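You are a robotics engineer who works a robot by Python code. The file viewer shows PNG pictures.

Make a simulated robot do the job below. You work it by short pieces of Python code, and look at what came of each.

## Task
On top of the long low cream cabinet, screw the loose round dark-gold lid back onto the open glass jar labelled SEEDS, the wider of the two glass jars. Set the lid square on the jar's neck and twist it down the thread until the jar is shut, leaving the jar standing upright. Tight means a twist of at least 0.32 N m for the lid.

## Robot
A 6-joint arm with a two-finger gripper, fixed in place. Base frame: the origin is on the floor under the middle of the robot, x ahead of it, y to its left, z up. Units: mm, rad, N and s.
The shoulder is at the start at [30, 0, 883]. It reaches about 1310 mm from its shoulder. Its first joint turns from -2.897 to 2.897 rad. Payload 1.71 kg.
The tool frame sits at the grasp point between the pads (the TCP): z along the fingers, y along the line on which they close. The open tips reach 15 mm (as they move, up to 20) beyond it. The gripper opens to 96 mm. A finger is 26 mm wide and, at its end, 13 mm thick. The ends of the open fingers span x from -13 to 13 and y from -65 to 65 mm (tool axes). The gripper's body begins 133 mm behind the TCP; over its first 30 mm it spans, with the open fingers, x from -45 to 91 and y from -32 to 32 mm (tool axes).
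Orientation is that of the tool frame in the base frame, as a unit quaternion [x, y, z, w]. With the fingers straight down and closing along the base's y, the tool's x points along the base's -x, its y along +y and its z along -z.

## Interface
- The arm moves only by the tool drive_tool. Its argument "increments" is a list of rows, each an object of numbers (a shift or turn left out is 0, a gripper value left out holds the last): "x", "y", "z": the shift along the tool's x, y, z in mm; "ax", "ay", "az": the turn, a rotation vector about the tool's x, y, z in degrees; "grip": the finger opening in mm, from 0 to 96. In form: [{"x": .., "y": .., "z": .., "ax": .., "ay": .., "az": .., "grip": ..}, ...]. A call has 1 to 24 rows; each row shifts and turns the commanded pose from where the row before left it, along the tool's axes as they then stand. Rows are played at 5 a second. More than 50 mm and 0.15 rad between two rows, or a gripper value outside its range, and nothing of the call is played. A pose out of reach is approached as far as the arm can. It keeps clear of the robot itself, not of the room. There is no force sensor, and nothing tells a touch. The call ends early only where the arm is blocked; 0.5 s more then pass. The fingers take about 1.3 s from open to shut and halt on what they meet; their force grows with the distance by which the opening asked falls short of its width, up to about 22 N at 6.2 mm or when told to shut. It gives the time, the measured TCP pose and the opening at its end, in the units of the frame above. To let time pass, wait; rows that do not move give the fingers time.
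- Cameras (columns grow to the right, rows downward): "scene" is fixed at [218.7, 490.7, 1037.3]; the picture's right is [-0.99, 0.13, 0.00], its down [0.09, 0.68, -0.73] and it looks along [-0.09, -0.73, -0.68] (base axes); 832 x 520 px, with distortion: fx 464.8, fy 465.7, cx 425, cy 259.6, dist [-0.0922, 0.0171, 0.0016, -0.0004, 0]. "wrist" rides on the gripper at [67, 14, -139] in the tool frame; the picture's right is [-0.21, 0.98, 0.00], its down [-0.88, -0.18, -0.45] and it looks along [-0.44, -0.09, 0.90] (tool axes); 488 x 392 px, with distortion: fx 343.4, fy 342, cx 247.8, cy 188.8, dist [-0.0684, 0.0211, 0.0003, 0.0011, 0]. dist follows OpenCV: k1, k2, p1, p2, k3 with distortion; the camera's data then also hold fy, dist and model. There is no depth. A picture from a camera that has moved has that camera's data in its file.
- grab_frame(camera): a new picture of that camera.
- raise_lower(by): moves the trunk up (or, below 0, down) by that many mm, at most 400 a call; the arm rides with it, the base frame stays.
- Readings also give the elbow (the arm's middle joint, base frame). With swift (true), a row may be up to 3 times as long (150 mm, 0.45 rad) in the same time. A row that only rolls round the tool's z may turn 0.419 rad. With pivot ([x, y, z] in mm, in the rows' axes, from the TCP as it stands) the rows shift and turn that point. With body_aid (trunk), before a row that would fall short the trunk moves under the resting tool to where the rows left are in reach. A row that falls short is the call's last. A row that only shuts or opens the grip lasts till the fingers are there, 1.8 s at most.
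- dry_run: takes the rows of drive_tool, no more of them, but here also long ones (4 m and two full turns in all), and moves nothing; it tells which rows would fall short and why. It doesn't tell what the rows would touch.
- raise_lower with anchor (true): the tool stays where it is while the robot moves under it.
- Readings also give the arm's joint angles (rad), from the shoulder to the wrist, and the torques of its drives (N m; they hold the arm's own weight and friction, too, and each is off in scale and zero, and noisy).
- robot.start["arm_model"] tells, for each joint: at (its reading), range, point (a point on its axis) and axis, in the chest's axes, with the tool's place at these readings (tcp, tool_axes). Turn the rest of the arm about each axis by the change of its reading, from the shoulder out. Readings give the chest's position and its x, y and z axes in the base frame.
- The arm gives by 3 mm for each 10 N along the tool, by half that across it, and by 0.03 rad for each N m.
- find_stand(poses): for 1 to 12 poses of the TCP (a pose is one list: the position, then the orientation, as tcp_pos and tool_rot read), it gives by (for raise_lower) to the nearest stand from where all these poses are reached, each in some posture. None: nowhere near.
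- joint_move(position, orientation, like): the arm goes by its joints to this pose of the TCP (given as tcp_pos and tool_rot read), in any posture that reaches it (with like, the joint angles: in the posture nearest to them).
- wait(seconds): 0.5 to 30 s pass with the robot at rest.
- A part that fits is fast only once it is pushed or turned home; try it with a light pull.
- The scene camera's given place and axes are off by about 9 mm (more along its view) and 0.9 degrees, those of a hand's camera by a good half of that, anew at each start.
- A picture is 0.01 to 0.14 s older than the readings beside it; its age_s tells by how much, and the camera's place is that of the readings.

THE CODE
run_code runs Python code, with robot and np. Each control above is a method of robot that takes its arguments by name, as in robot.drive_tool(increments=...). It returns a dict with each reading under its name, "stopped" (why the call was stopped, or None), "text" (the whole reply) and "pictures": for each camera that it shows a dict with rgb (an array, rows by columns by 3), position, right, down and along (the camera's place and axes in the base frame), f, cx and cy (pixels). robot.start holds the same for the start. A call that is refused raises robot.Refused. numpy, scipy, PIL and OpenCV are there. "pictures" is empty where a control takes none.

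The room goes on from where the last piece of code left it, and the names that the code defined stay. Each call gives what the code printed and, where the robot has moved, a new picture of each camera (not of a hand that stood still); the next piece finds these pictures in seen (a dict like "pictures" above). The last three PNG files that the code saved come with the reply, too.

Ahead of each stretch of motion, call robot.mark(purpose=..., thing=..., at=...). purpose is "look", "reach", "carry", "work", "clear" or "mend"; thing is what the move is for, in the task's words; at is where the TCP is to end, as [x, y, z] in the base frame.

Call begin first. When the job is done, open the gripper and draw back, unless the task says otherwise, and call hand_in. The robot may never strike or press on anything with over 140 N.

Request:
begin()

```text
The code runs in /workdir/runs/start0.
time: 0.0
tcp_pos: [444.2, -307.0, 638.8]
tool_rot: [0.0, 1.0, 0.0, -0.001]
opening: 96.3
joint angles: [0.654, 0.483, 0.0, 2.759, 0.009, 1.559, -0.653]
joint torques: [-0.88, -22.55, 0.03, -9.88, 0.05, -0.18, -0.45]
elbow: [215.4, -137.7, 1322.8]
trunk travel left (down, up): [-50.0, 340.0]
chest position: [14.4, -1.0, 883.5]
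chest axes: [[0.9999, 0.0001, -0.0156], [-0.0001, 1.0, 0.0], [0.0156, 0.0, 0.9999]]
at 0 s; pictures: scene, wrist
```

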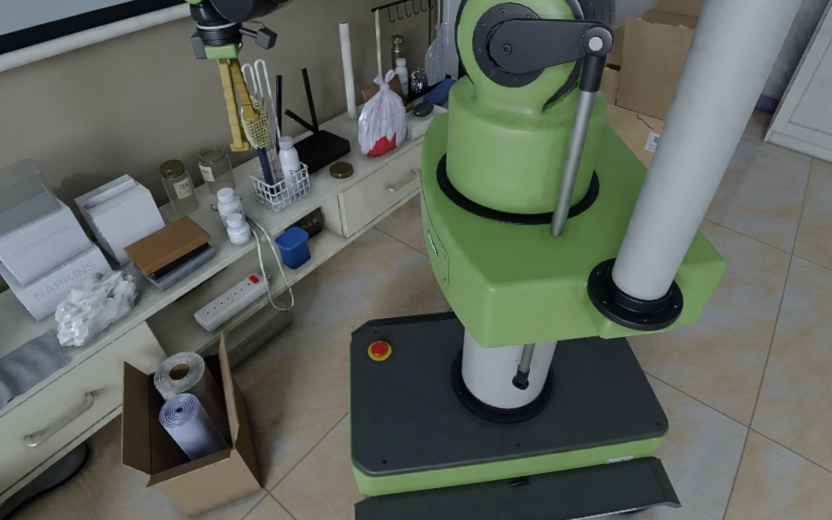

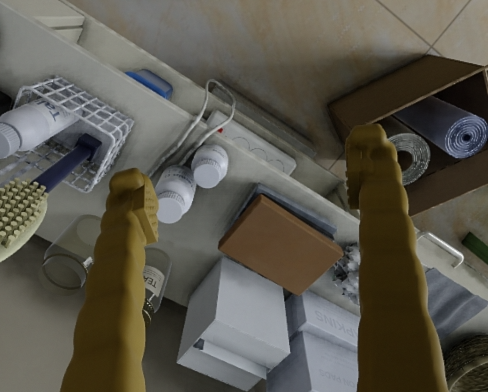

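```python
import cv2, numpy as np
from PIL import Image
S=robot.start
for k,v in S.items():
    if k!='pictures': print(k, v)
for c,p in S['pictures'].items():
    print(c,{k:v for k,v in p.items() if k!='rgb'})
sc=S['pictures']['scene']['rgb']; wr=S['pictures']['wrist']['rgb']
Image.fromarray(sc[20:280,130:450]).resize((1280,1040),Image.BICUBIC).save('a.png')
Image.fromarray(wr).resize((1220,980),Image.BICUBIC).save('b.png')
```

```text
stopped None
text time: 0.0
tcp_pos: [444.2, -307.0, 638.8]
tool_rot: [0.0, 1.0, 0.0, -0.001]
opening: 96.3
joint angles: [0.654, 0.483, 0.0, 2.759, 0.009, 1.559, -0.653]
joint torques: [-0.88, -22.55, 0.03, -9.88, 0.05, -0.18, -0.45]
elbow: [215.4, -137.7, 1322.8]
trunk travel left (down, up): [-50.0, 340.0]
chest position: [14.4, -1.0, 883.5]
chest axes: [[0.9999, 0.0001, -0.0156], [-0.0001, 1.0, 0.0], [0.0156, 0.0, 0.9999]]
time 0.0
tcp_pos [444.2, -307.0, 638.8]
tool_rot [0.0, 1.0, 0.0, -0.001]
opening 96.3
joint angles [0.654, 0.483, 0.0, 2.759, 0.009, 1.559, -0.653]
joint torques [-0.88, -22.55, 0.03, -9.88, 0.05, -0.18, -0.45]
elbow [215.4, -137.7, 1322.8]
trunk travel left (down, up) [-50.0, 340.0]
chest position [14.4, -1.0, 883.5]
chest axes [[0.9999, 0.0001, -0.0156], [-0.0001, 1.0, 0.0], [0.0156, 0.0, 0.9999]]
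arm_model {'at': [0.6538, 0.48433, 0.0, 2.75849, 0.00838, 1.55875, -0.65363], 'range': [[-2.86234, 2.86234], [-0.90757, 1.46608], [0.0, 0.0], [0.48869, 2.9147], [-2.86234, 2.86234], [-2.00713, 2.00713], [-3.00197, 3.00197]], 'point': [[19.0, 0.0, -177.3], [16.2, 0.0, 0.6], [69.4, -42.4, 134.0], [193.7, -141.3, 445.3], [337.1, -246.1, 20.1], [416.5, -306.9, 21.3], [418.5, -306.9, -43.7]], 'axis': [[0.0156, 0.0, -0.9999], [0.0, 0.0, 0.0], [0.0, 0.0, 0.0], [0.0, 0.0, 0.0], [0.7937, -0.6082, 0.0124], [0.6079, 0.7938, 0.0178], [0.0303, -0.0007, -0.9996]], 'slides': [False, False, False, False, False, False, False], 'tcp': [424.1, -307.1, -230.6], 'tool_axes': [[-0.9995, 0.0002, -0.0303], [0.0002, 1.0, -0.0007], [0.0303, -0.0007, -0.9996]]}
scene {'position': array([ 218.7,  490.7, 1037.3]), 'right': array([-0.9916,  0.1291,  0.    ]), 'down': array([ 0.088 ,  0.676 , -0.7316]), 'along': array([-0.0944, -0.7255, -0.6817]), 'f': 464.8, 'cx': 425.0, 'cy': 259.6, 'fy': 465.7, 'dist': array([-0.0922,  0.0171,  0.0016, -0.0004,  0.    ]), 'model': 'radial', 'age_s': 0.093}
wrist {'position': array([ 376.4, -291.2,  777.9]), 'right': array([2.059e-01, 9.785e-01, 4.000e-04]), 'down': array([ 0.8767, -0.1847,  0.4441]), 'along': array([ 0.4347, -0.0912, -0.896 ]), 'f': 343.4, 'cx': 247.8, 'cy': 188.8, 'fy': 342.0, 'dist': array([-0.0684,  0.0211,  0.0003,  0.0011,  0.    ]), 'model': 'radial', 'age_s': 0.11}
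at 0 s; pictures: a.png, b.png
```

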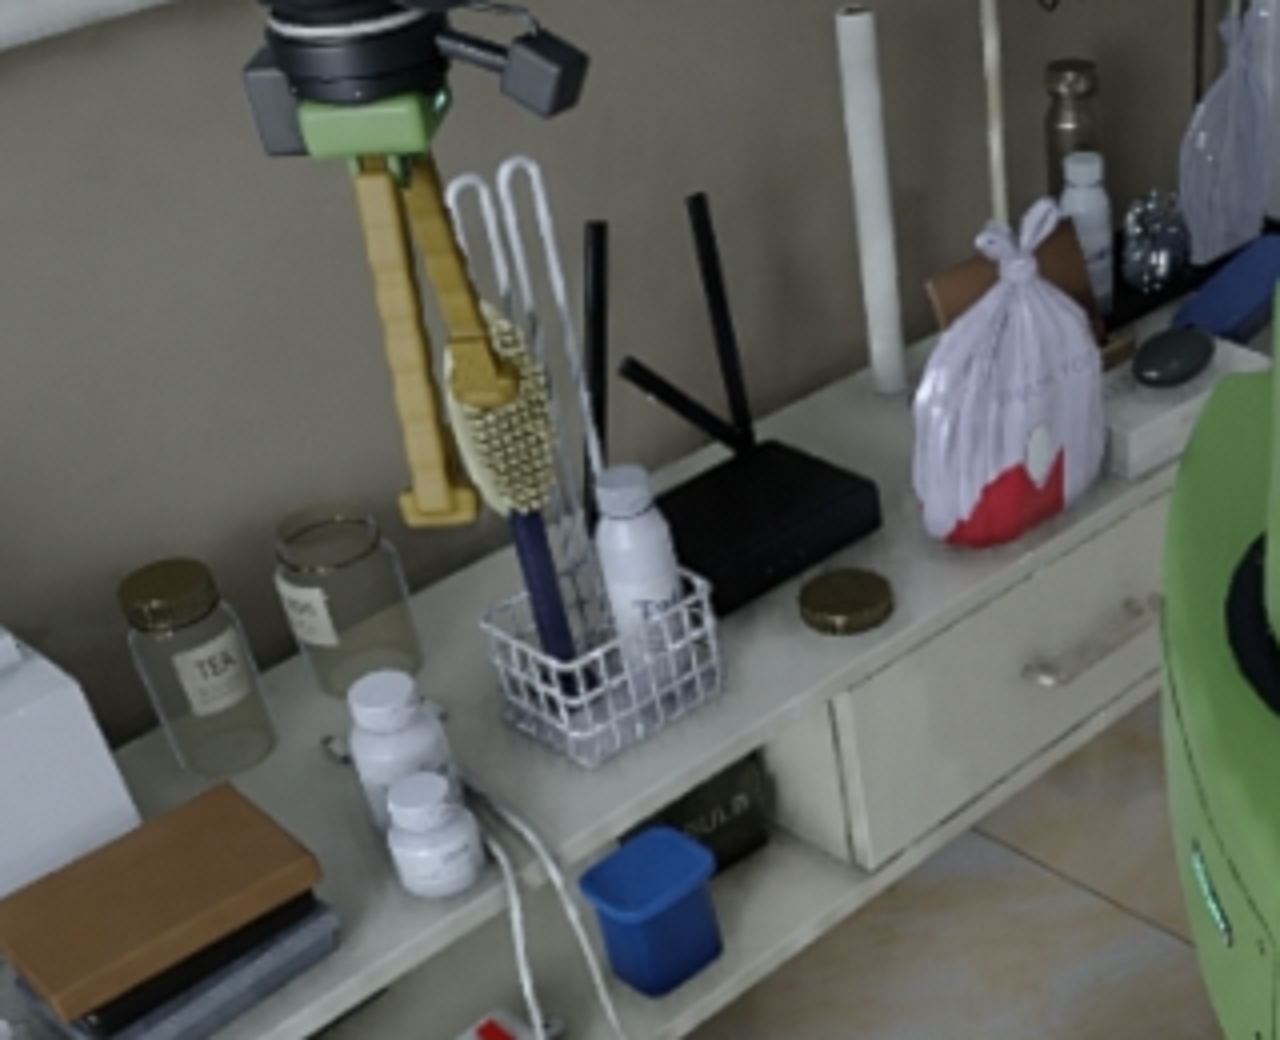

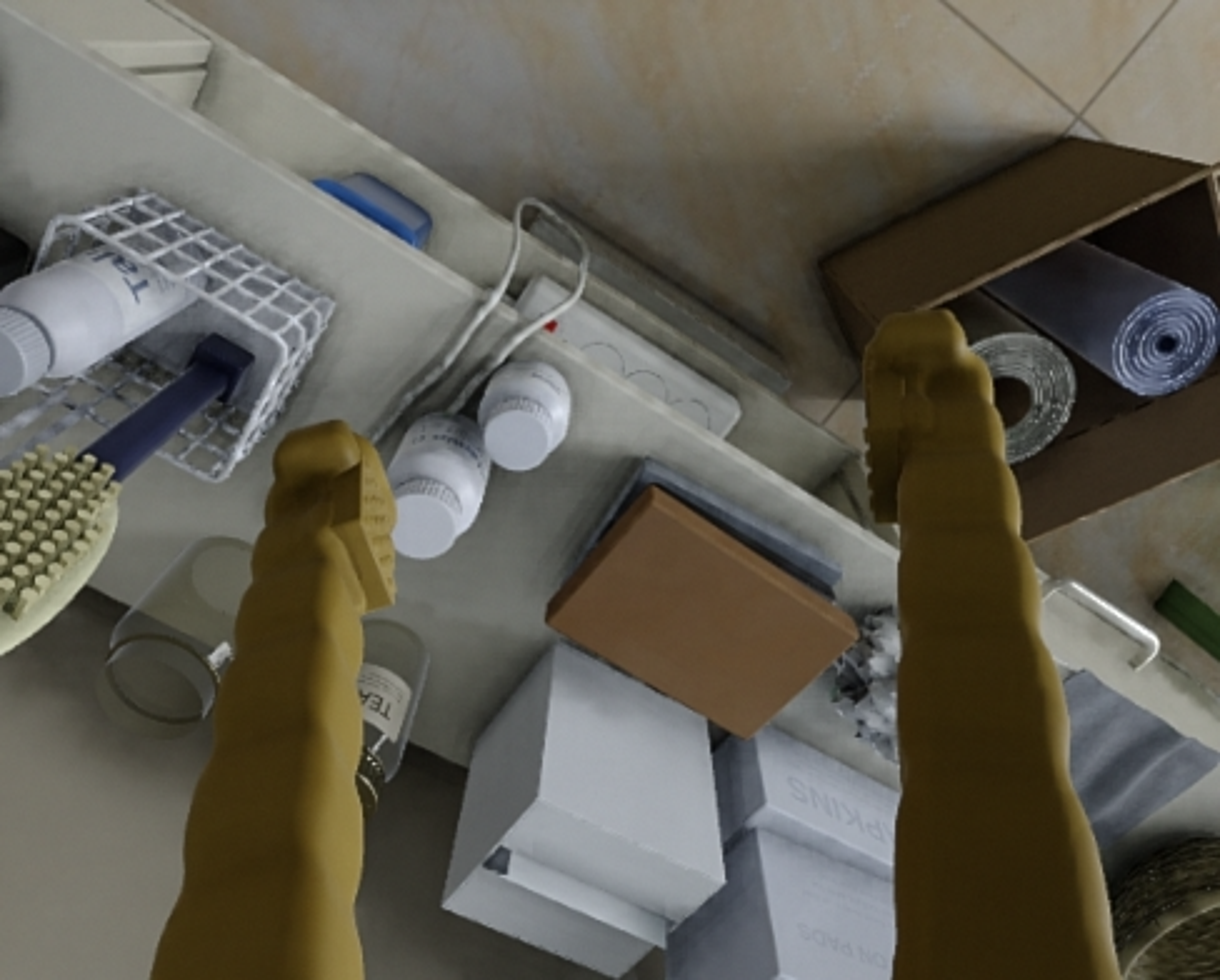

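```python
from scipy.spatial.transform import Rotation as R
def K(p): return np.array([[p['f'],0,p['cx']],[0,p['fy'],p['cy']],[0,0,1.]])
def Rm(p): return np.array([p['right'],p['down'],p['along']])
def ray(p,uv):
    n=cv2.undistortPoints(np.array([[uv]],float),K(p),np.array(p['dist'],float))[0,0]
    d=Rm(p).T@np.array([n[0],n[1],1.]); return np.array(p['position'],float),d/np.linalg.norm(d)
def proj(p,X):
    X=np.atleast_2d(np.array(X,float)); Y=(X-p['position'])@Rm(p).T
    return cv2.projectPoints(Y,np.zeros(3),np.zeros(3),K(p),np.array(p['dist'],float))[0][:,0]
def onz(p,uv,z):
    o,d=ray(p,uv); return o+d*(z-o[2])/d[2]
def tri(*a):
    A=np.zeros((3,3));b=np.zeros(3);rs=[ray(p,uv) for p,uv in a]
    for o,d in rs:
        M=np.eye(3)-np.outer(d,d);A+=M;b+=M@o
    X=np.linalg.solve(A,b)
    return X.round(1),[round(float(np.linalg.norm(np.cross(X-o,d))),1) for o,d in rs]
s0=S['pictures']['scene'];w0=S['pictures']['wrist']
a=lambda x,y:(130+(x+.5)/4-.5,20+(y+.5)/4-.5)
b=lambda x,y:((x+.5)/2.5-.5,(y+.5)/2.5-.5)
for n,p,q in [('jar mouth',(327,541),(160,680)),('cap big',(383,692),(424,528)),('cap small',(417,794),(517,440)),('book corner',(226,785),(546,617)),('book c2',(320,868),(652,487)),('talc cap',(622,478),(-5,352)),('jar bot',(368,662),(225,575)),('basket corner',(572,700),(333,303)),('basket c2',(484,623),(218,480)),('blue',(650,868),(370,200))]:
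    print(n,tri((s0,a(*p)),(w0,b(*q))))
def crop(p,x0,y0,x1,y1,s,name):
    im=p['rgb'][y0:y1,x0:x1]
    Image.fromarray(im).resize(((x1-x0)*s,(y1-y0)*s),Image.BICUBIC).save(name)
crop(s0,150,130,260,230,10,'a.png')
crop(s0,300,130,400,200,10,'b.png')
crop(w0,20,190,190,330,7,'c.png')
```

```text
jar mouth (array([ 609.6, -574. ,  453.2]), [8.7, 8.7])
cap big (array([ 552. , -418.1,  443.6]), [3.9, 3.9])
cap small (array([ 535.5, -374.1,  403.2]), [4.3, 4.3])
book corner (array([ 640. , -385.4,  409.5]), [8.2, 8.2])
book c2 (array([ 576.6, -315.7,  401.5]), [5.9, 5.9])
talc cap (array([ 416.1, -507.8,  518.9]), [1.0, 1.0])
jar bot (array([ 607.3, -575.2,  362.9]), [10.4, 10.4])
basket corner (array([ 450.1, -430.2,  420.9]), [5.2, 5.2])
basket c2 (array([ 514.2, -510.8,  427.4]), [2.5, 2.5])
blue (array([ 428.2, -442. ,  283. ]), [9.0, 9.0])
at 0 s; pictures: a.png, b.png, c.png
```

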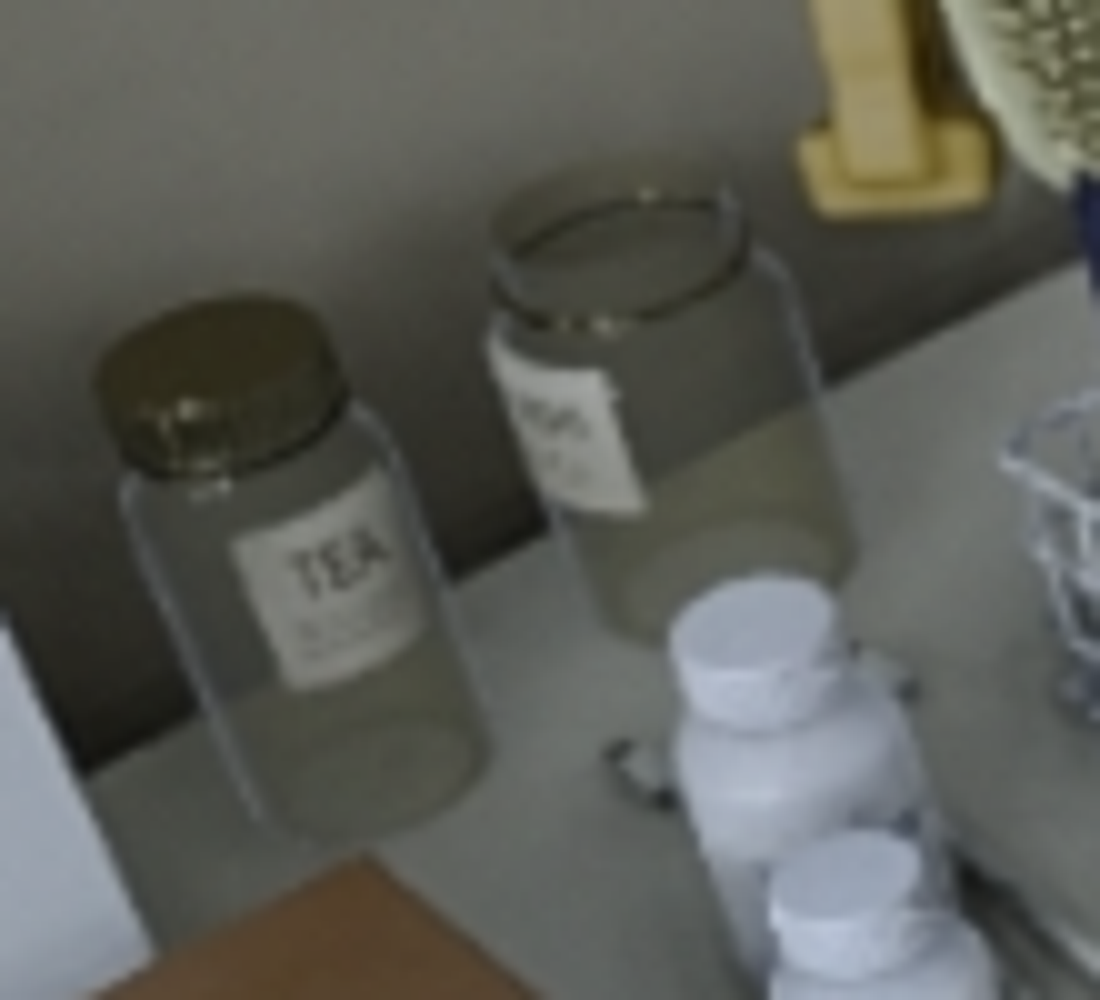

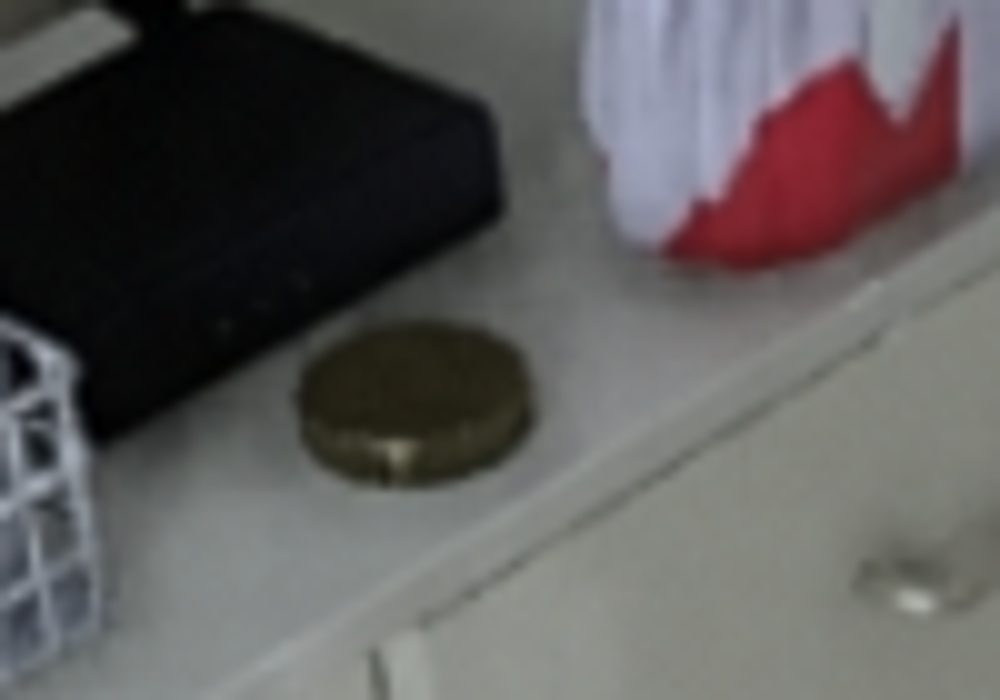

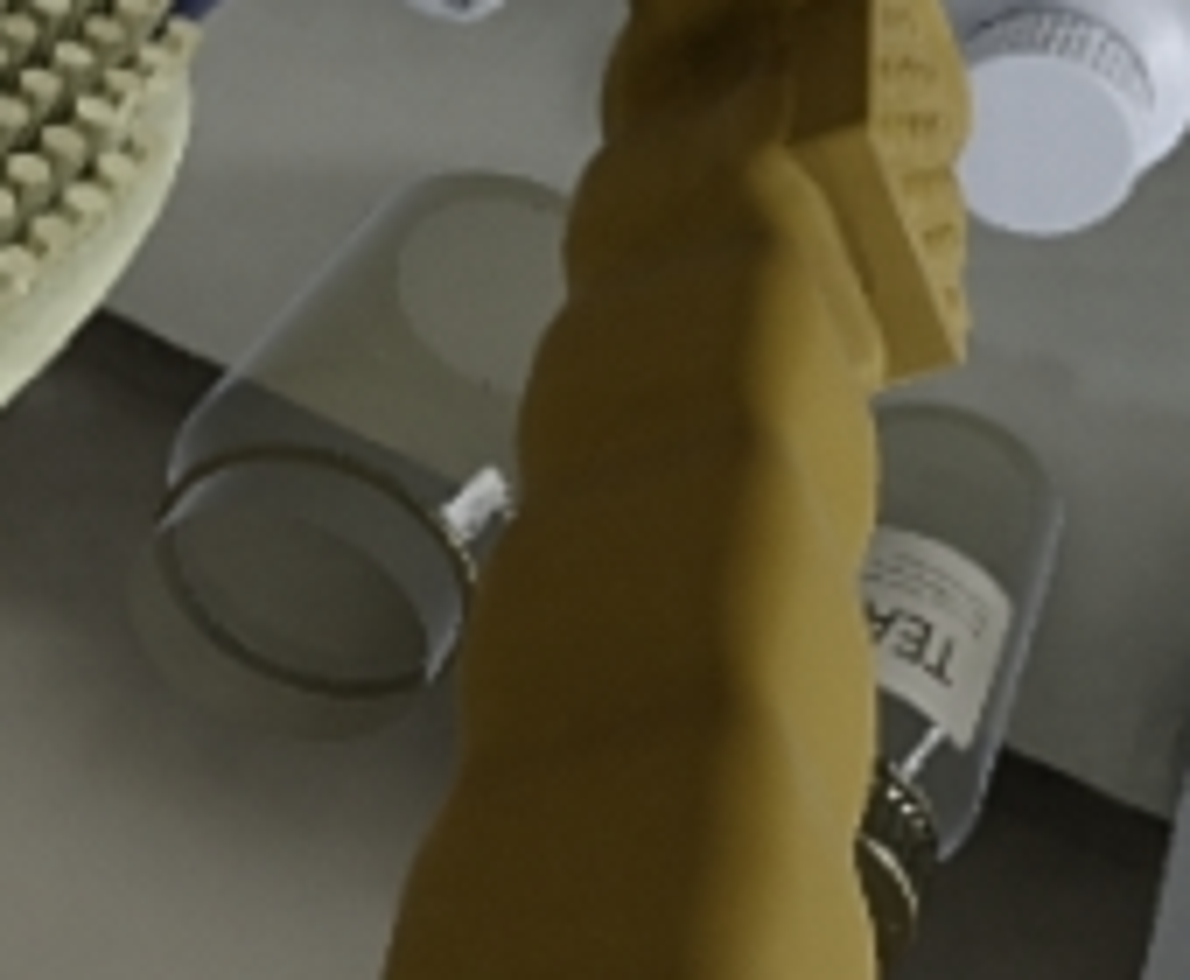

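```python
for z in (340,350,360):
    print('z',z)
    print(' edge s',[onz(s0,a(*p),z).round() for p in [(300,1025),(500,893),(830,680),(1100,508)]])
    print(' edge w',[onz(w0,b(*p),z).round() for p in [(20,0),(300,188),(600,370),(890,552)]])
    print(' back s',[onz(s0,a(*p),z).round() for p in [(120,748),(420,592),(860,372)]])
    print(' back w',[onz(w0,b(*p),z).round() for p in [(85,587),(460,767)]])
    print(' lid',onz(s0,(341.3,168.3),z+14).round(),[onz(s0,p,z+14).round() for p in [(329.4,169),(353,168)]])
    print(' router',[onz(s0,a(*p),z).round() for p in [(722,617),(880,522)]])
    print(' bag',[onz(s0,a(*p),z).round() for p in [(935,535),(1000,545),(1090,495)]])
    print(' basket',[onz(s0,a(*p),z).round() for p in [(590,767),(722,692),(505,722)]])
    print(' tea',onz(s0,a(220,745),z).round())
print(np.linalg.norm(np.array([444.2,-307,638.8])-s0['position']))
print(proj(s0,[[444.2,-307-55,638.8-15],[444.2,-307+55,638.8-15]]))
print(a(437,520),a(485,400))
crop(s0,200,20,330,160,8,'a.png')
```

```text
z 340
 edge s [array([ 602., -262.,  340.]), array([ 507., -359.,  340.]), array([ 317., -550.,  340.]), array([ 119., -752.,  340.])]
 edge w [array([ 291., -558.,  340.]), array([ 401., -459.,  340.]), array([ 526., -334.,  340.]), array([ 674., -188.,  340.])]
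 back s [array([ 780., -541.,  340.]), array([ 613., -705.,  340.]), array([  298., -1012.,   340.])]
 back w [array([ 598., -681.,  340.]), array([ 790., -492.,  340.])]
 lid [ 305. -632.  354.] [array([ 338., -633.,  354.]), array([ 273., -629.,  354.])]
 router [array([ 393., -638.,  340.]), array([ 283., -754.,  340.])]
 bag [array([ 243., -729.,  340.]), array([ 196., -708.,  340.]), array([ 124., -773.,  340.])]
 basket [array([ 467., -475.,  340.]), array([ 388., -546.,  340.]), array([ 528., -532.,  340.])]
 tea [ 713. -535.  340.]
z 350
 edge s [array([ 596., -252.,  350.]), array([ 502., -347.,  350.]), array([ 316., -535.,  350.]), array([ 120., -734.,  350.])]
 edge w [array([ 293., -552.,  350.]), array([ 401., -455.,  350.]), array([ 523., -333.,  350.]), array([ 668., -191.,  350.])]
 back s [array([ 772., -527.,  350.]), array([ 607., -688.,  350.]), array([ 297., -990.,  350.])]
 back w [array([ 593., -672.,  350.]), array([ 781., -487.,  350.])]
 lid [ 304. -615.  364.] [array([ 336., -616.,  364.]), array([ 272., -612.,  364.])]
 router [array([ 391., -622.,  350.]), array([ 282., -736.,  350.])]
 bag [array([ 242., -711.,  350.]), array([ 196., -691.,  350.]), array([ 126., -754.,  350.])]
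 basket [array([ 463., -461.,  350.]), array([ 386., -531.,  350.]), array([ 523., -518.,  350.])]
 tea [ 706. -520.  350.]
z 360
 edge s [array([ 591., -241.,  360.]), array([ 498., -335.,  360.]), array([ 315., -520.,  360.]), array([ 122., -716.,  360.])]
 edge w [array([ 295., -545.,  360.]), array([ 400., -451.,  360.]), array([ 519., -332.,  360.]), array([ 661., -193.,  360.])]
 back s [array([ 764., -512.,  360.]), array([ 602., -671.,  360.]), array([ 296., -968.,  360.])]
 back w [array([ 588., -663.,  360.]), array([ 771., -483.,  360.])]
 lid [ 303. -599.  374.] [array([ 334., -600.,  374.]), array([ 271., -596.,  374.])]
 router [array([ 388., -606.,  360.]), array([ 281., -718.,  360.])]
 bag [array([ 242., -694.,  360.]), array([ 197., -673.,  360.]), array([ 127., -736.,  360.])]
 basket [array([ 460., -447.,  360.]), array([ 383., -516.,  360.]), array([ 519., -503.,  360.])]
 tea [ 699. -505.  360.]
919.7705094206924
[[252.20875585 127.98717909]
 [242.73927662 157.06286851]]
(238.875, 149.625) (250.875, 119.625)
at 0 s; pictures: a.png
```

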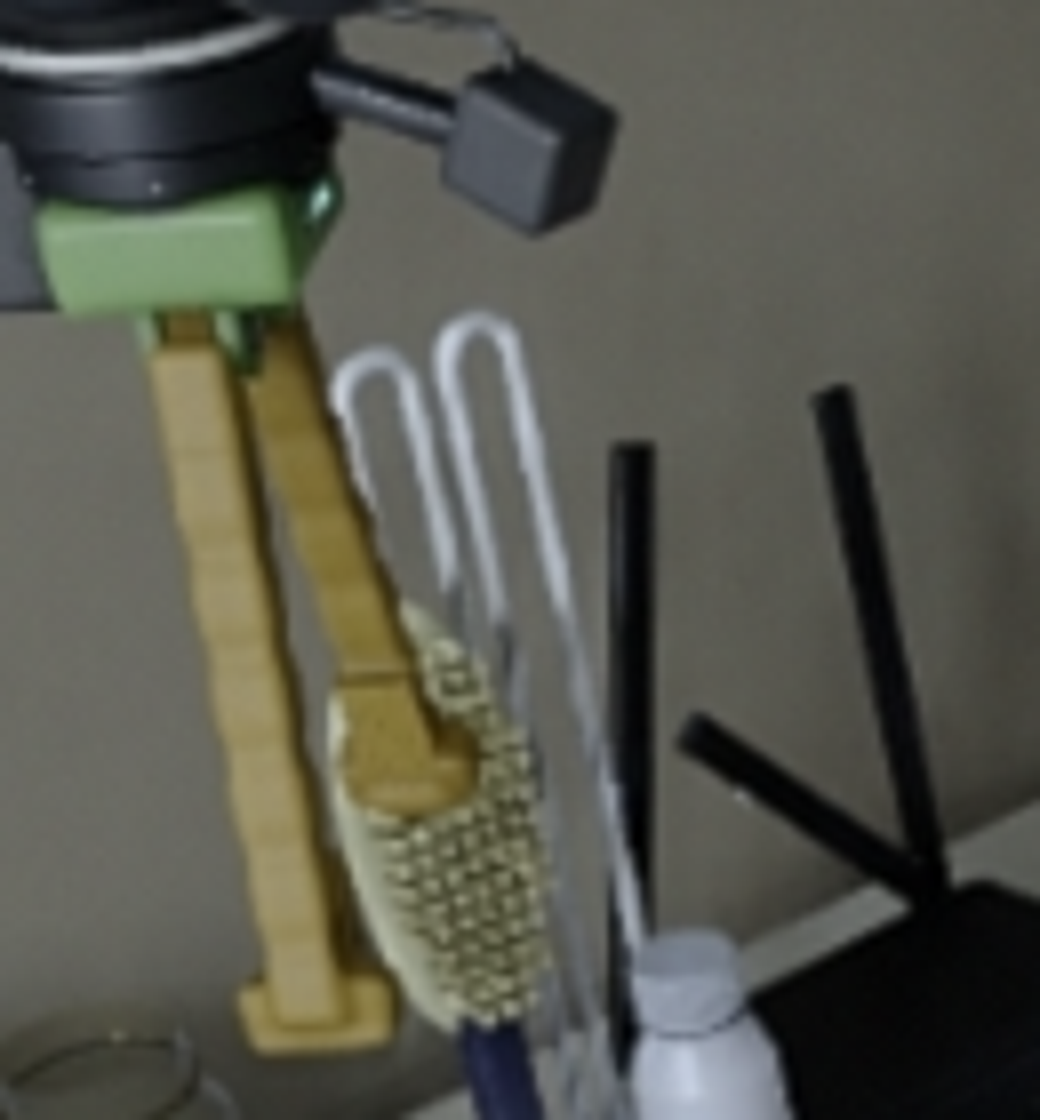

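```python
from scipy.optimize import least_squares
def adj(p,e):
    q=dict(p); M=Rm(p); M2=R.from_rotvec(e[3:6]).as_matrix()@M
    q['position']=np.array(p['position'],float)+M.T@e[:3]; q['right'],q['down'],q['along']=M2; return q
c8=lambda x,y:(200+(x+.5)/8-.5,20+(y+.5)/8-.5)
obs={'ring':[('s0',(150+62.0-.5,130+26.2-.5)),('w0',(20+316/7-.5,190+569/7-.5))],
 'capbig':[('s0',(150+75.4-.5,130+62.6-.5)),('w0',b(424,528))],
 'capsm':[('s0',(150+84.4-.5,130+87.6-.5)),('w0',b(517,440))],
 'book1':[('s0',a(226,785)),('w0',b(546,617))],
 'book2':[('s0',a(320,868)),('w0',b(652,487))],
 'basket1':[('s0',a(572,700)),('w0',b(333,303))],
 'basket2':[('s0',a(484,623)),('w0',b(218,480))],
 'brushneck':[('s0',a(525,512)),('w0',b(100,467))],
 'red':[('s0',(254,278.5)),('w0',b(550,327))],
 'tile':[('s0',(268.5,492)),('w0',b(1080,117))],
 'roll':[('s0',(178,411)),('w0',b(1165,343))],
 'roll2':[('s0',(179,371)),('w0',b(1010,398))],
}
known=[('s0',c8(322,1045),[444.2,-307+52,638.8-15]),('s0',c8(410,812),[444.2,-307-52,638.8-15])]
cams={'s0':s0,'w0':w0}
def bundle(obs,known,cams,verbose=True):
    names=list(obs); X0=[tri(*[(cams[c],uv) for c,uv in obs[n]])[0] for n in names]
    def mk(x): return {k:adj(p,x[:6] if k[0]=='s' else x[6:12]) for k,p in cams.items()}
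    def f(x):
        C=mk(x); r=[x[:3]/7,x[3:6]/0.011,x[6:9]/3.5,x[9:12]/0.006]
        for i,n in enumerate(names):
            for c,uv in obs[n]: r.append((proj(C[c],x[12+3*i:15+3*i])[0]-uv)/0.8)
        for c,uv,X in known: r.append((proj(C[c],X)[0]-uv)/1.2)
        return np.concatenate(r)
    x0=np.concatenate([np.zeros(12)]+X0)
    s=least_squares(f,x0,loss='soft_l1',x_scale=np.r_[[5]*3,[.01]*3,[5]*3,[.01]*3,[5]*(len(x0)-12)])
    C=mk(s.x); P={n:s.x[12+3*i:15+3*i] for i,n in enumerate(names)}
    if verbose:
        print('es',s.x[:3].round(1),np.degrees(s.x[3:6]).round(2),'ew',s.x[6:9].round(1),np.degrees(s.x[9:12]).round(2))
        for n in names: print(n,P[n].round(1),[np.round(proj(C[c],P[n])[0]-uv,1).tolist() for c,uv in obs[n]])
        for c,uv,X in known: print('k',c,(proj(C[c],X)[0]-uv).round(1))
    return s.x[:6],s.x[6:12],C,P
es,ew,C,P=bundle(obs,known,cams)
for z in (330,340,350):
    print('z',z)
    print(' edge s',[onz(C['s0'],a(*p),z).round() for p in [(300,1025),(500,893),(830,680),(1100,508)]])
    print(' edge w',[onz(C['w0'],b(*p),z).round() for p in [(20,0),(300,188),(600,370),(890,552)]])
    print(' back s',[onz(C['s0'],a(*p),z).round() for p in [(120,748),(420,592),(860,372)]])
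    print(' back w',[onz(C['w0'],b(*p),z).round() for p in [(85,587),(460,767)]])
    print(' lid',onz(C['s0'],(341.3,168.3),z+14).round())
```

```text
es [0.4 0.7 3.5] [ 0.59 -0.21  0.4 ] ew [-0.7  1.9 -2.7] [0.12 0.06 0.02]
ring [ 626.3 -602.9  418.2] [[0.7, 0.3], [0.0, 0.4]]
capbig [ 561.4 -428.6  421.5] [[-0.9, -0.2], [-0.1, -0.4]]
capsm [ 541.1 -380.5  383.9] [[-0.3, -0.0], [-0.0, -0.2]]
book1 [ 648.7 -391.9  388.9] [[0.7, 0.2], [0.1, 0.4]]
book2 [ 582.8 -318.6  382.6] [[0.1, 0.0], [0.0, 0.1]]
basket1 [ 452.6 -444.8  392.1] [[2.3, -0.1], [0.1, 0.4]]
basket2 [ 526.5 -535.4  393.8] [[-1.4, -0.1], [-0.1, -0.4]]
brushneck [ 481.7 -535.4  468.8] [[-0.4, -0.0], [-0.0, -0.1]]
red [ 542.2 -378.7  185.5] [[-0.0, -0.0], [-0.0, -0.0]]
tile [502.3  87.8  -6.1] [[-0.6, 0.0], [-0.2, -0.6]]
roll [615.3  22.4 251.5] [[0.2, 0.0], [0.0, 0.2]]
roll2 [640.1 -75.4 239.7] [[0.4, 0.1], [0.1, 0.3]]
k s0 [ 0.7 -1.1]
k s0 [-1.   0.4]
z 330
 edge s [array([ 596., -252.,  330.]), array([ 502., -348.,  330.]), array([ 314., -536.,  330.]), array([ 117., -735.,  330.])]
 edge w [array([ 290., -567.,  330.]), array([ 403., -465.,  330.]), array([ 532., -336.,  330.]), array([ 685., -187.,  330.])]
 back s [array([ 771., -523.,  330.]), array([ 605., -684.,  330.]), array([ 295., -984.,  330.])]
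 back w [array([ 607., -695.,  330.]), array([ 805., -500.,  330.])]
 lid [ 302. -616.  344.]
z 340
 edge s [array([ 591., -241.,  340.]), array([ 498., -336.,  340.]), array([ 312., -522.,  340.]), array([ 118., -718.,  340.])]
 edge w [array([ 292., -561.,  340.]), array([ 403., -461.,  340.]), array([ 528., -335.,  340.]), array([ 678., -189.,  340.])]
 back s [array([ 763., -509.,  340.]), array([ 600., -667.,  340.]), array([ 294., -963.,  340.])]
 back w [array([ 601., -686.,  340.]), array([ 795., -496.,  340.])]
 lid [ 301. -600.  354.]
z 350
 edge s [array([ 585., -231.,  350.]), array([ 493., -324.,  350.]), array([ 311., -507.,  350.]), array([ 120., -701.,  350.])]
 edge w [array([ 294., -555.,  350.]), array([ 402., -458.,  350.]), array([ 525., -334.,  350.]), array([ 671., -191.,  350.])]
 back s [array([ 755., -494.,  350.]), array([ 594., -650.,  350.]), array([ 293., -942.,  350.])]
 back w [array([ 596., -677.,  350.]), array([ 786., -491.,  350.])]
 lid [ 299. -584.  364.]
at 0 s; pictures: none, as the robot has not moved
```

```python
def ony(p,uv,y):
    o,d=ray(p,uv); return (o+d*(y-o[1])/d[1]).round()
for n,uv,ys in [('loop1',a(520,160),(-560,-600)),('loop2',a(468,178),(-560,-600)),('brushtop',a(485,302),(-535,-570)),('talc',a(622,478),(-520,-540)),('ant1',a(597,222),(-720,-780)),('ant2',a(697,197),(-800,-860)),('bagtop',a(1045,205),(-740,-800))]:
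    print(n,[ony(C['s0'],uv,y) for y in ys])
print('lid',onz(C['s0'],(341.3,168.3),329))
R0=R.from_quat([0,1,0,0])
def Rpsi(psi): return R0*R.from_rotvec([0,0,np.radians(psi)])
class St: pass
st=St(); st.p=np.array(S['tcp_pos'],float); st.R=R.from_quat(S['tool_rot']); st.log=[]
from scipy.interpolate import CubicSpline, PchipInterpolator
def rows_from(poses,p=None,Rr=None):
    p=st.p.copy() if p is None else p; Rr=st.R if Rr is None else Rr; rows=[]
    for q,Rq,g in poses:
        d=Rr.inv().apply(q-p); w=np.degrees((Rr.inv()*Rq).as_rotvec())
        r=dict(x=d[0],y=d[1],z=d[2],ax=w[0],ay=w[1],az=w[2]); r={k:round(float(v),4) for k,v in r.items()}
        if g is not None: r['grip']=float(g)
        rows.append(r); p=np.array(q,float); Rr=Rq
    return rows
def path(wps,psi0,psi1,n,g0=None,g1=None):
    W=np.array([st.p]+[np.array(w,float) for w in wps]); L=np.r_[0,np.cumsum(np.linalg.norm(np.diff(W,axis=0),axis=1))]+np.arange(len(W))*1e-6
    sp=CubicSpline(L/L[-1],W,bc_type='natural')
    v=np.minimum(1,np.minimum(np.arange(n)+0.7,n-0.3-np.arange(n))/2.2); s=np.cumsum(v)/v.sum()
    return [(sp(t),Rpsi(psi0+(psi1-psi0)*t),None if g1 is None else g0+(g1-g0)*t) for t in s]
def go(poses,**kw):
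    r=robot.drive_tool(increments=rows_from(poses),**kw)
    st.p=np.array(poses[-1][0],float); st.R=poses[-1][1]; st.log.append(r)
    e=(st.R.inv()*R.from_quat(r['tool_rot'])).as_rotvec()
    print('t',r['time'],'stopped',r['stopped'],'tcp',r['tcp_pos'],'err',(np.array(r['tcp_pos'])-st.p).round(1),'roterr',np.degrees(e).round(2),'open',r['opening'])
    print(' q',r['joint angles'],'tau',r['joint torques'])
    return r
ps=path([[370,-400,625],[325,-490,600]],0,45,9)
print(robot.dry_run(increments=rows_from(ps+[(np.array([304,-640,480.]),Rpsi(45),None),(np.array([304,-640,333.]),Rpsi(45),None)]))['text'])
print(robot.find_stand(poses=[[304,-640,333,*Rpsi(45).as_quat()],[626,-603,430,*Rpsi(45).as_quat()],[626,-603,430,*Rpsi(160).as_quat()]])['text'])
```

```text
loop1 [array([ 444., -560.,  670.]), array([ 453., -600.,  656.])]
loop2 [array([ 474., -560.,  662.]), array([ 484., -600.,  648.])]
brushtop [array([ 474., -535.,  601.]), array([ 483., -570.,  587.])]
talc [array([ 416., -520.,  495.]), array([ 420., -540.,  484.])]
ant1 [array([ 438., -720.,  572.]), array([ 449., -780.,  549.])]
ant2 [array([ 383., -800.,  554.]), array([ 390., -860.,  532.])]
bagtop [array([ 149., -740.,  559.]), array([ 145., -800.,  536.])]
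lid [ 303.65723325 -640.36834526  329.        ]
every row is in reach
by: 0.0
at 0 s; pictures: scene, wrist
```

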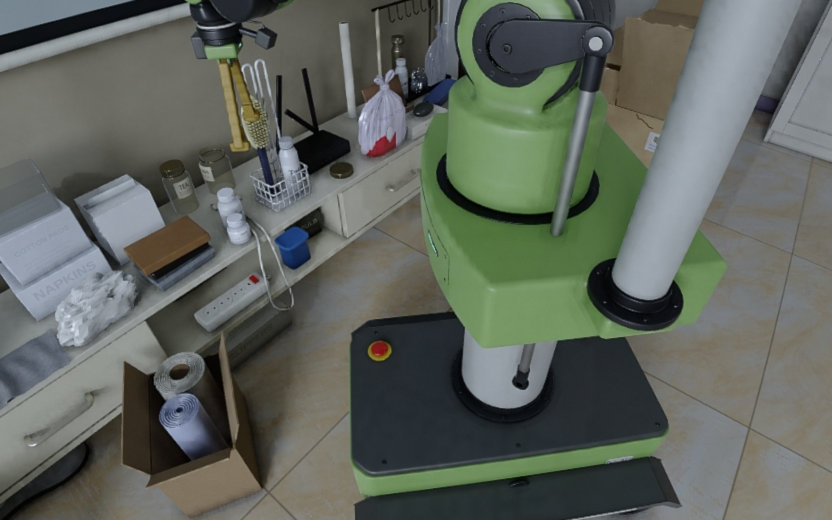

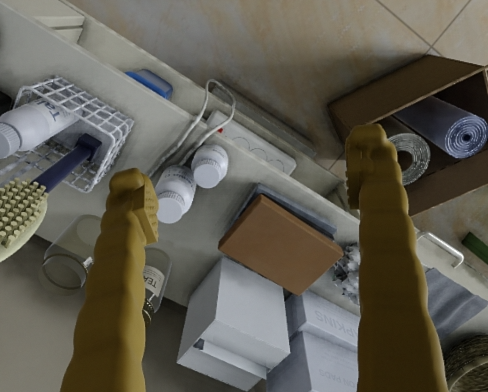

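```python
Rt0=R.from_quat(S['tool_rot']); 
wc_p=Rt0.inv().apply(w0['position']-np.array(S['tcp_pos'])); wc_M=Rm(w0)@Rt0.as_matrix()
print(wc_p,wc_M)
def wcam(p,Rr):
    q=dict(w0); q['position']=np.array(p,float)+Rr.apply(wc_p); q['right'],q['down'],q['along']=wc_M@Rr.as_matrix().T; return q
pts={'jar':[626,-603,425],'lid':[304,-640,329],'loop':[460,-580,660],'brush':[478,-550,595]}
for p,psi in [([370,-400,630],25),([350,-440,620],35),([340,-460,610],45),([325,-490,600],45),([380,-400,640],45)]:
    c=wcam(p,Rpsi(psi)); print(p,psi,{k:proj(c,v)[0].round().tolist() for k,v in pts.items()})
```

```text
[  68.07806412   15.8        -138.96412194] [[-2.05898788e-01  9.78500000e-01 -8.11798788e-04]
 [-8.75810047e-01 -1.84700000e-01 -4.45852510e-01]
 [-4.36491129e-01 -9.12000000e-02  8.95128809e-01]]
[370, -400, 630] 25 {'jar': [241.0, 329.0], 'lid': [79.0, 151.0], 'loop': [104.0, 463.0], 'brush': [176.0, 369.0]}
[350, -440, 620] 35 {'jar': [312.0, 325.0], 'lid': [123.0, 170.0], 'loop': [220.0, 481.0], 'brush': [270.0, 374.0]}
[340, -460, 610] 45 {'jar': [369.0, 314.0], 'lid': [152.0, 183.0], 'loop': [308.0, 492.0], 'brush': [340.0, 371.0]}
[325, -490, 600] 45 {'jar': [396.0, 310.0], 'lid': [171.0, 175.0], 'loop': [369.0, 500.0], 'brush': [391.0, 368.0]}
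[380, -400, 640] 45 {'jar': [313.0, 313.0], 'lid': [116.0, 192.0], 'loop': [200.0, 458.0], 'brush': [246.0, 361.0]}
at 0 s; pictures: none, as the robot has not moved
```

```python
robot.mark(purpose='reach',thing='the loose dark-gold lid',at=[304,-640,333])
r=go(path([[348,-440,620]],0,33,7))
s1=r['pictures']['scene'];w1=r['pictures']['wrist']
print({k:v for k,v in w1.items() if k!='rgb'})
Image.fromarray(w1['rgb']).resize((1464,1176),Image.BICUBIC).save('a.png')
```

```text
t 2.6 stopped None tcp [346.6, -440.2, 619.2] err [-1.4 -0.2 -0.8] roterr [ 0.33 -0.1  -0.01] open 96.3
 q [0.965, 0.559, 0.0, 2.766, 0.009, 1.56, -0.389] tau [-0.49, -24.84, -0.02, -9.87, 0.17, -0.22, -0.48]
Traceback (most recent call last):
  File "code7", line 4, in <module>
    s1=r['pictures']['scene'];w1=r['pictures']['wrist']
       ~~~~~~~~~~~~~^^^^^^^^^
KeyError: 'scene'
at 3 s; pictures: scene, wrist
```

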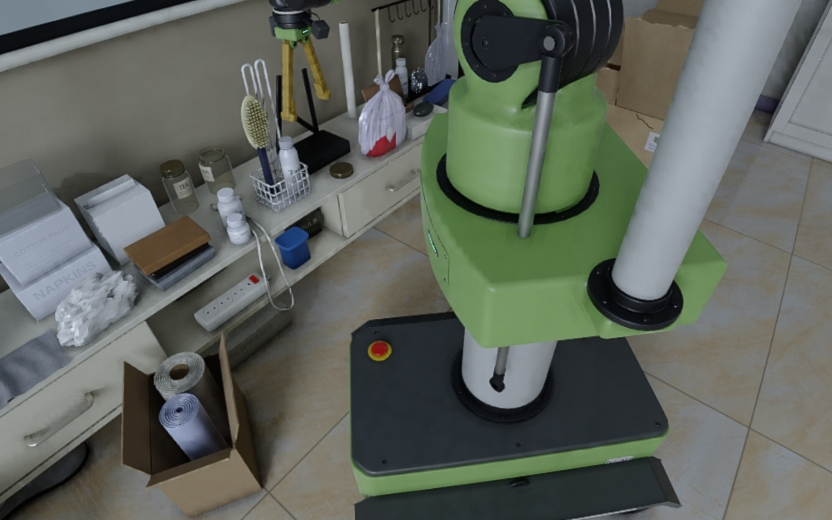

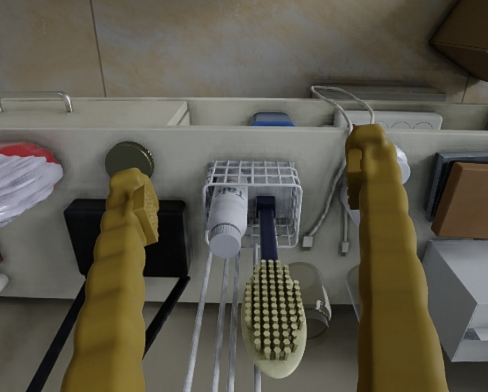

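```python
s1=seen['scene'];w1=seen['wrist']
print({k:v for k,v in w1.items() if k!='rgb'})
Image.fromarray(w1['rgb']).resize((1464,1176),Image.BICUBIC).save('a.png')
crop(s1,200,20,360,220,6,'b.png')
crop(w1,80,120,200,230,9,'c.png')
```

```text
{'position': array([ 297.8, -389.5,  759.5]), 'right': array([ 0.7052,  0.709 , -0.0045]), 'down': array([ 0.6369, -0.6305,  0.4437]), 'along': array([ 0.3117, -0.3157, -0.8962]), 'f': 343.4, 'cx': 247.8, 'cy': 188.8, 'fy': 342.0, 'dist': array([-0.0684,  0.0211,  0.0003,  0.0011,  0.    ]), 'model': 'radial', 'age_s': 0.08}
at 3 s; pictures: a.png, b.png, c.png
```

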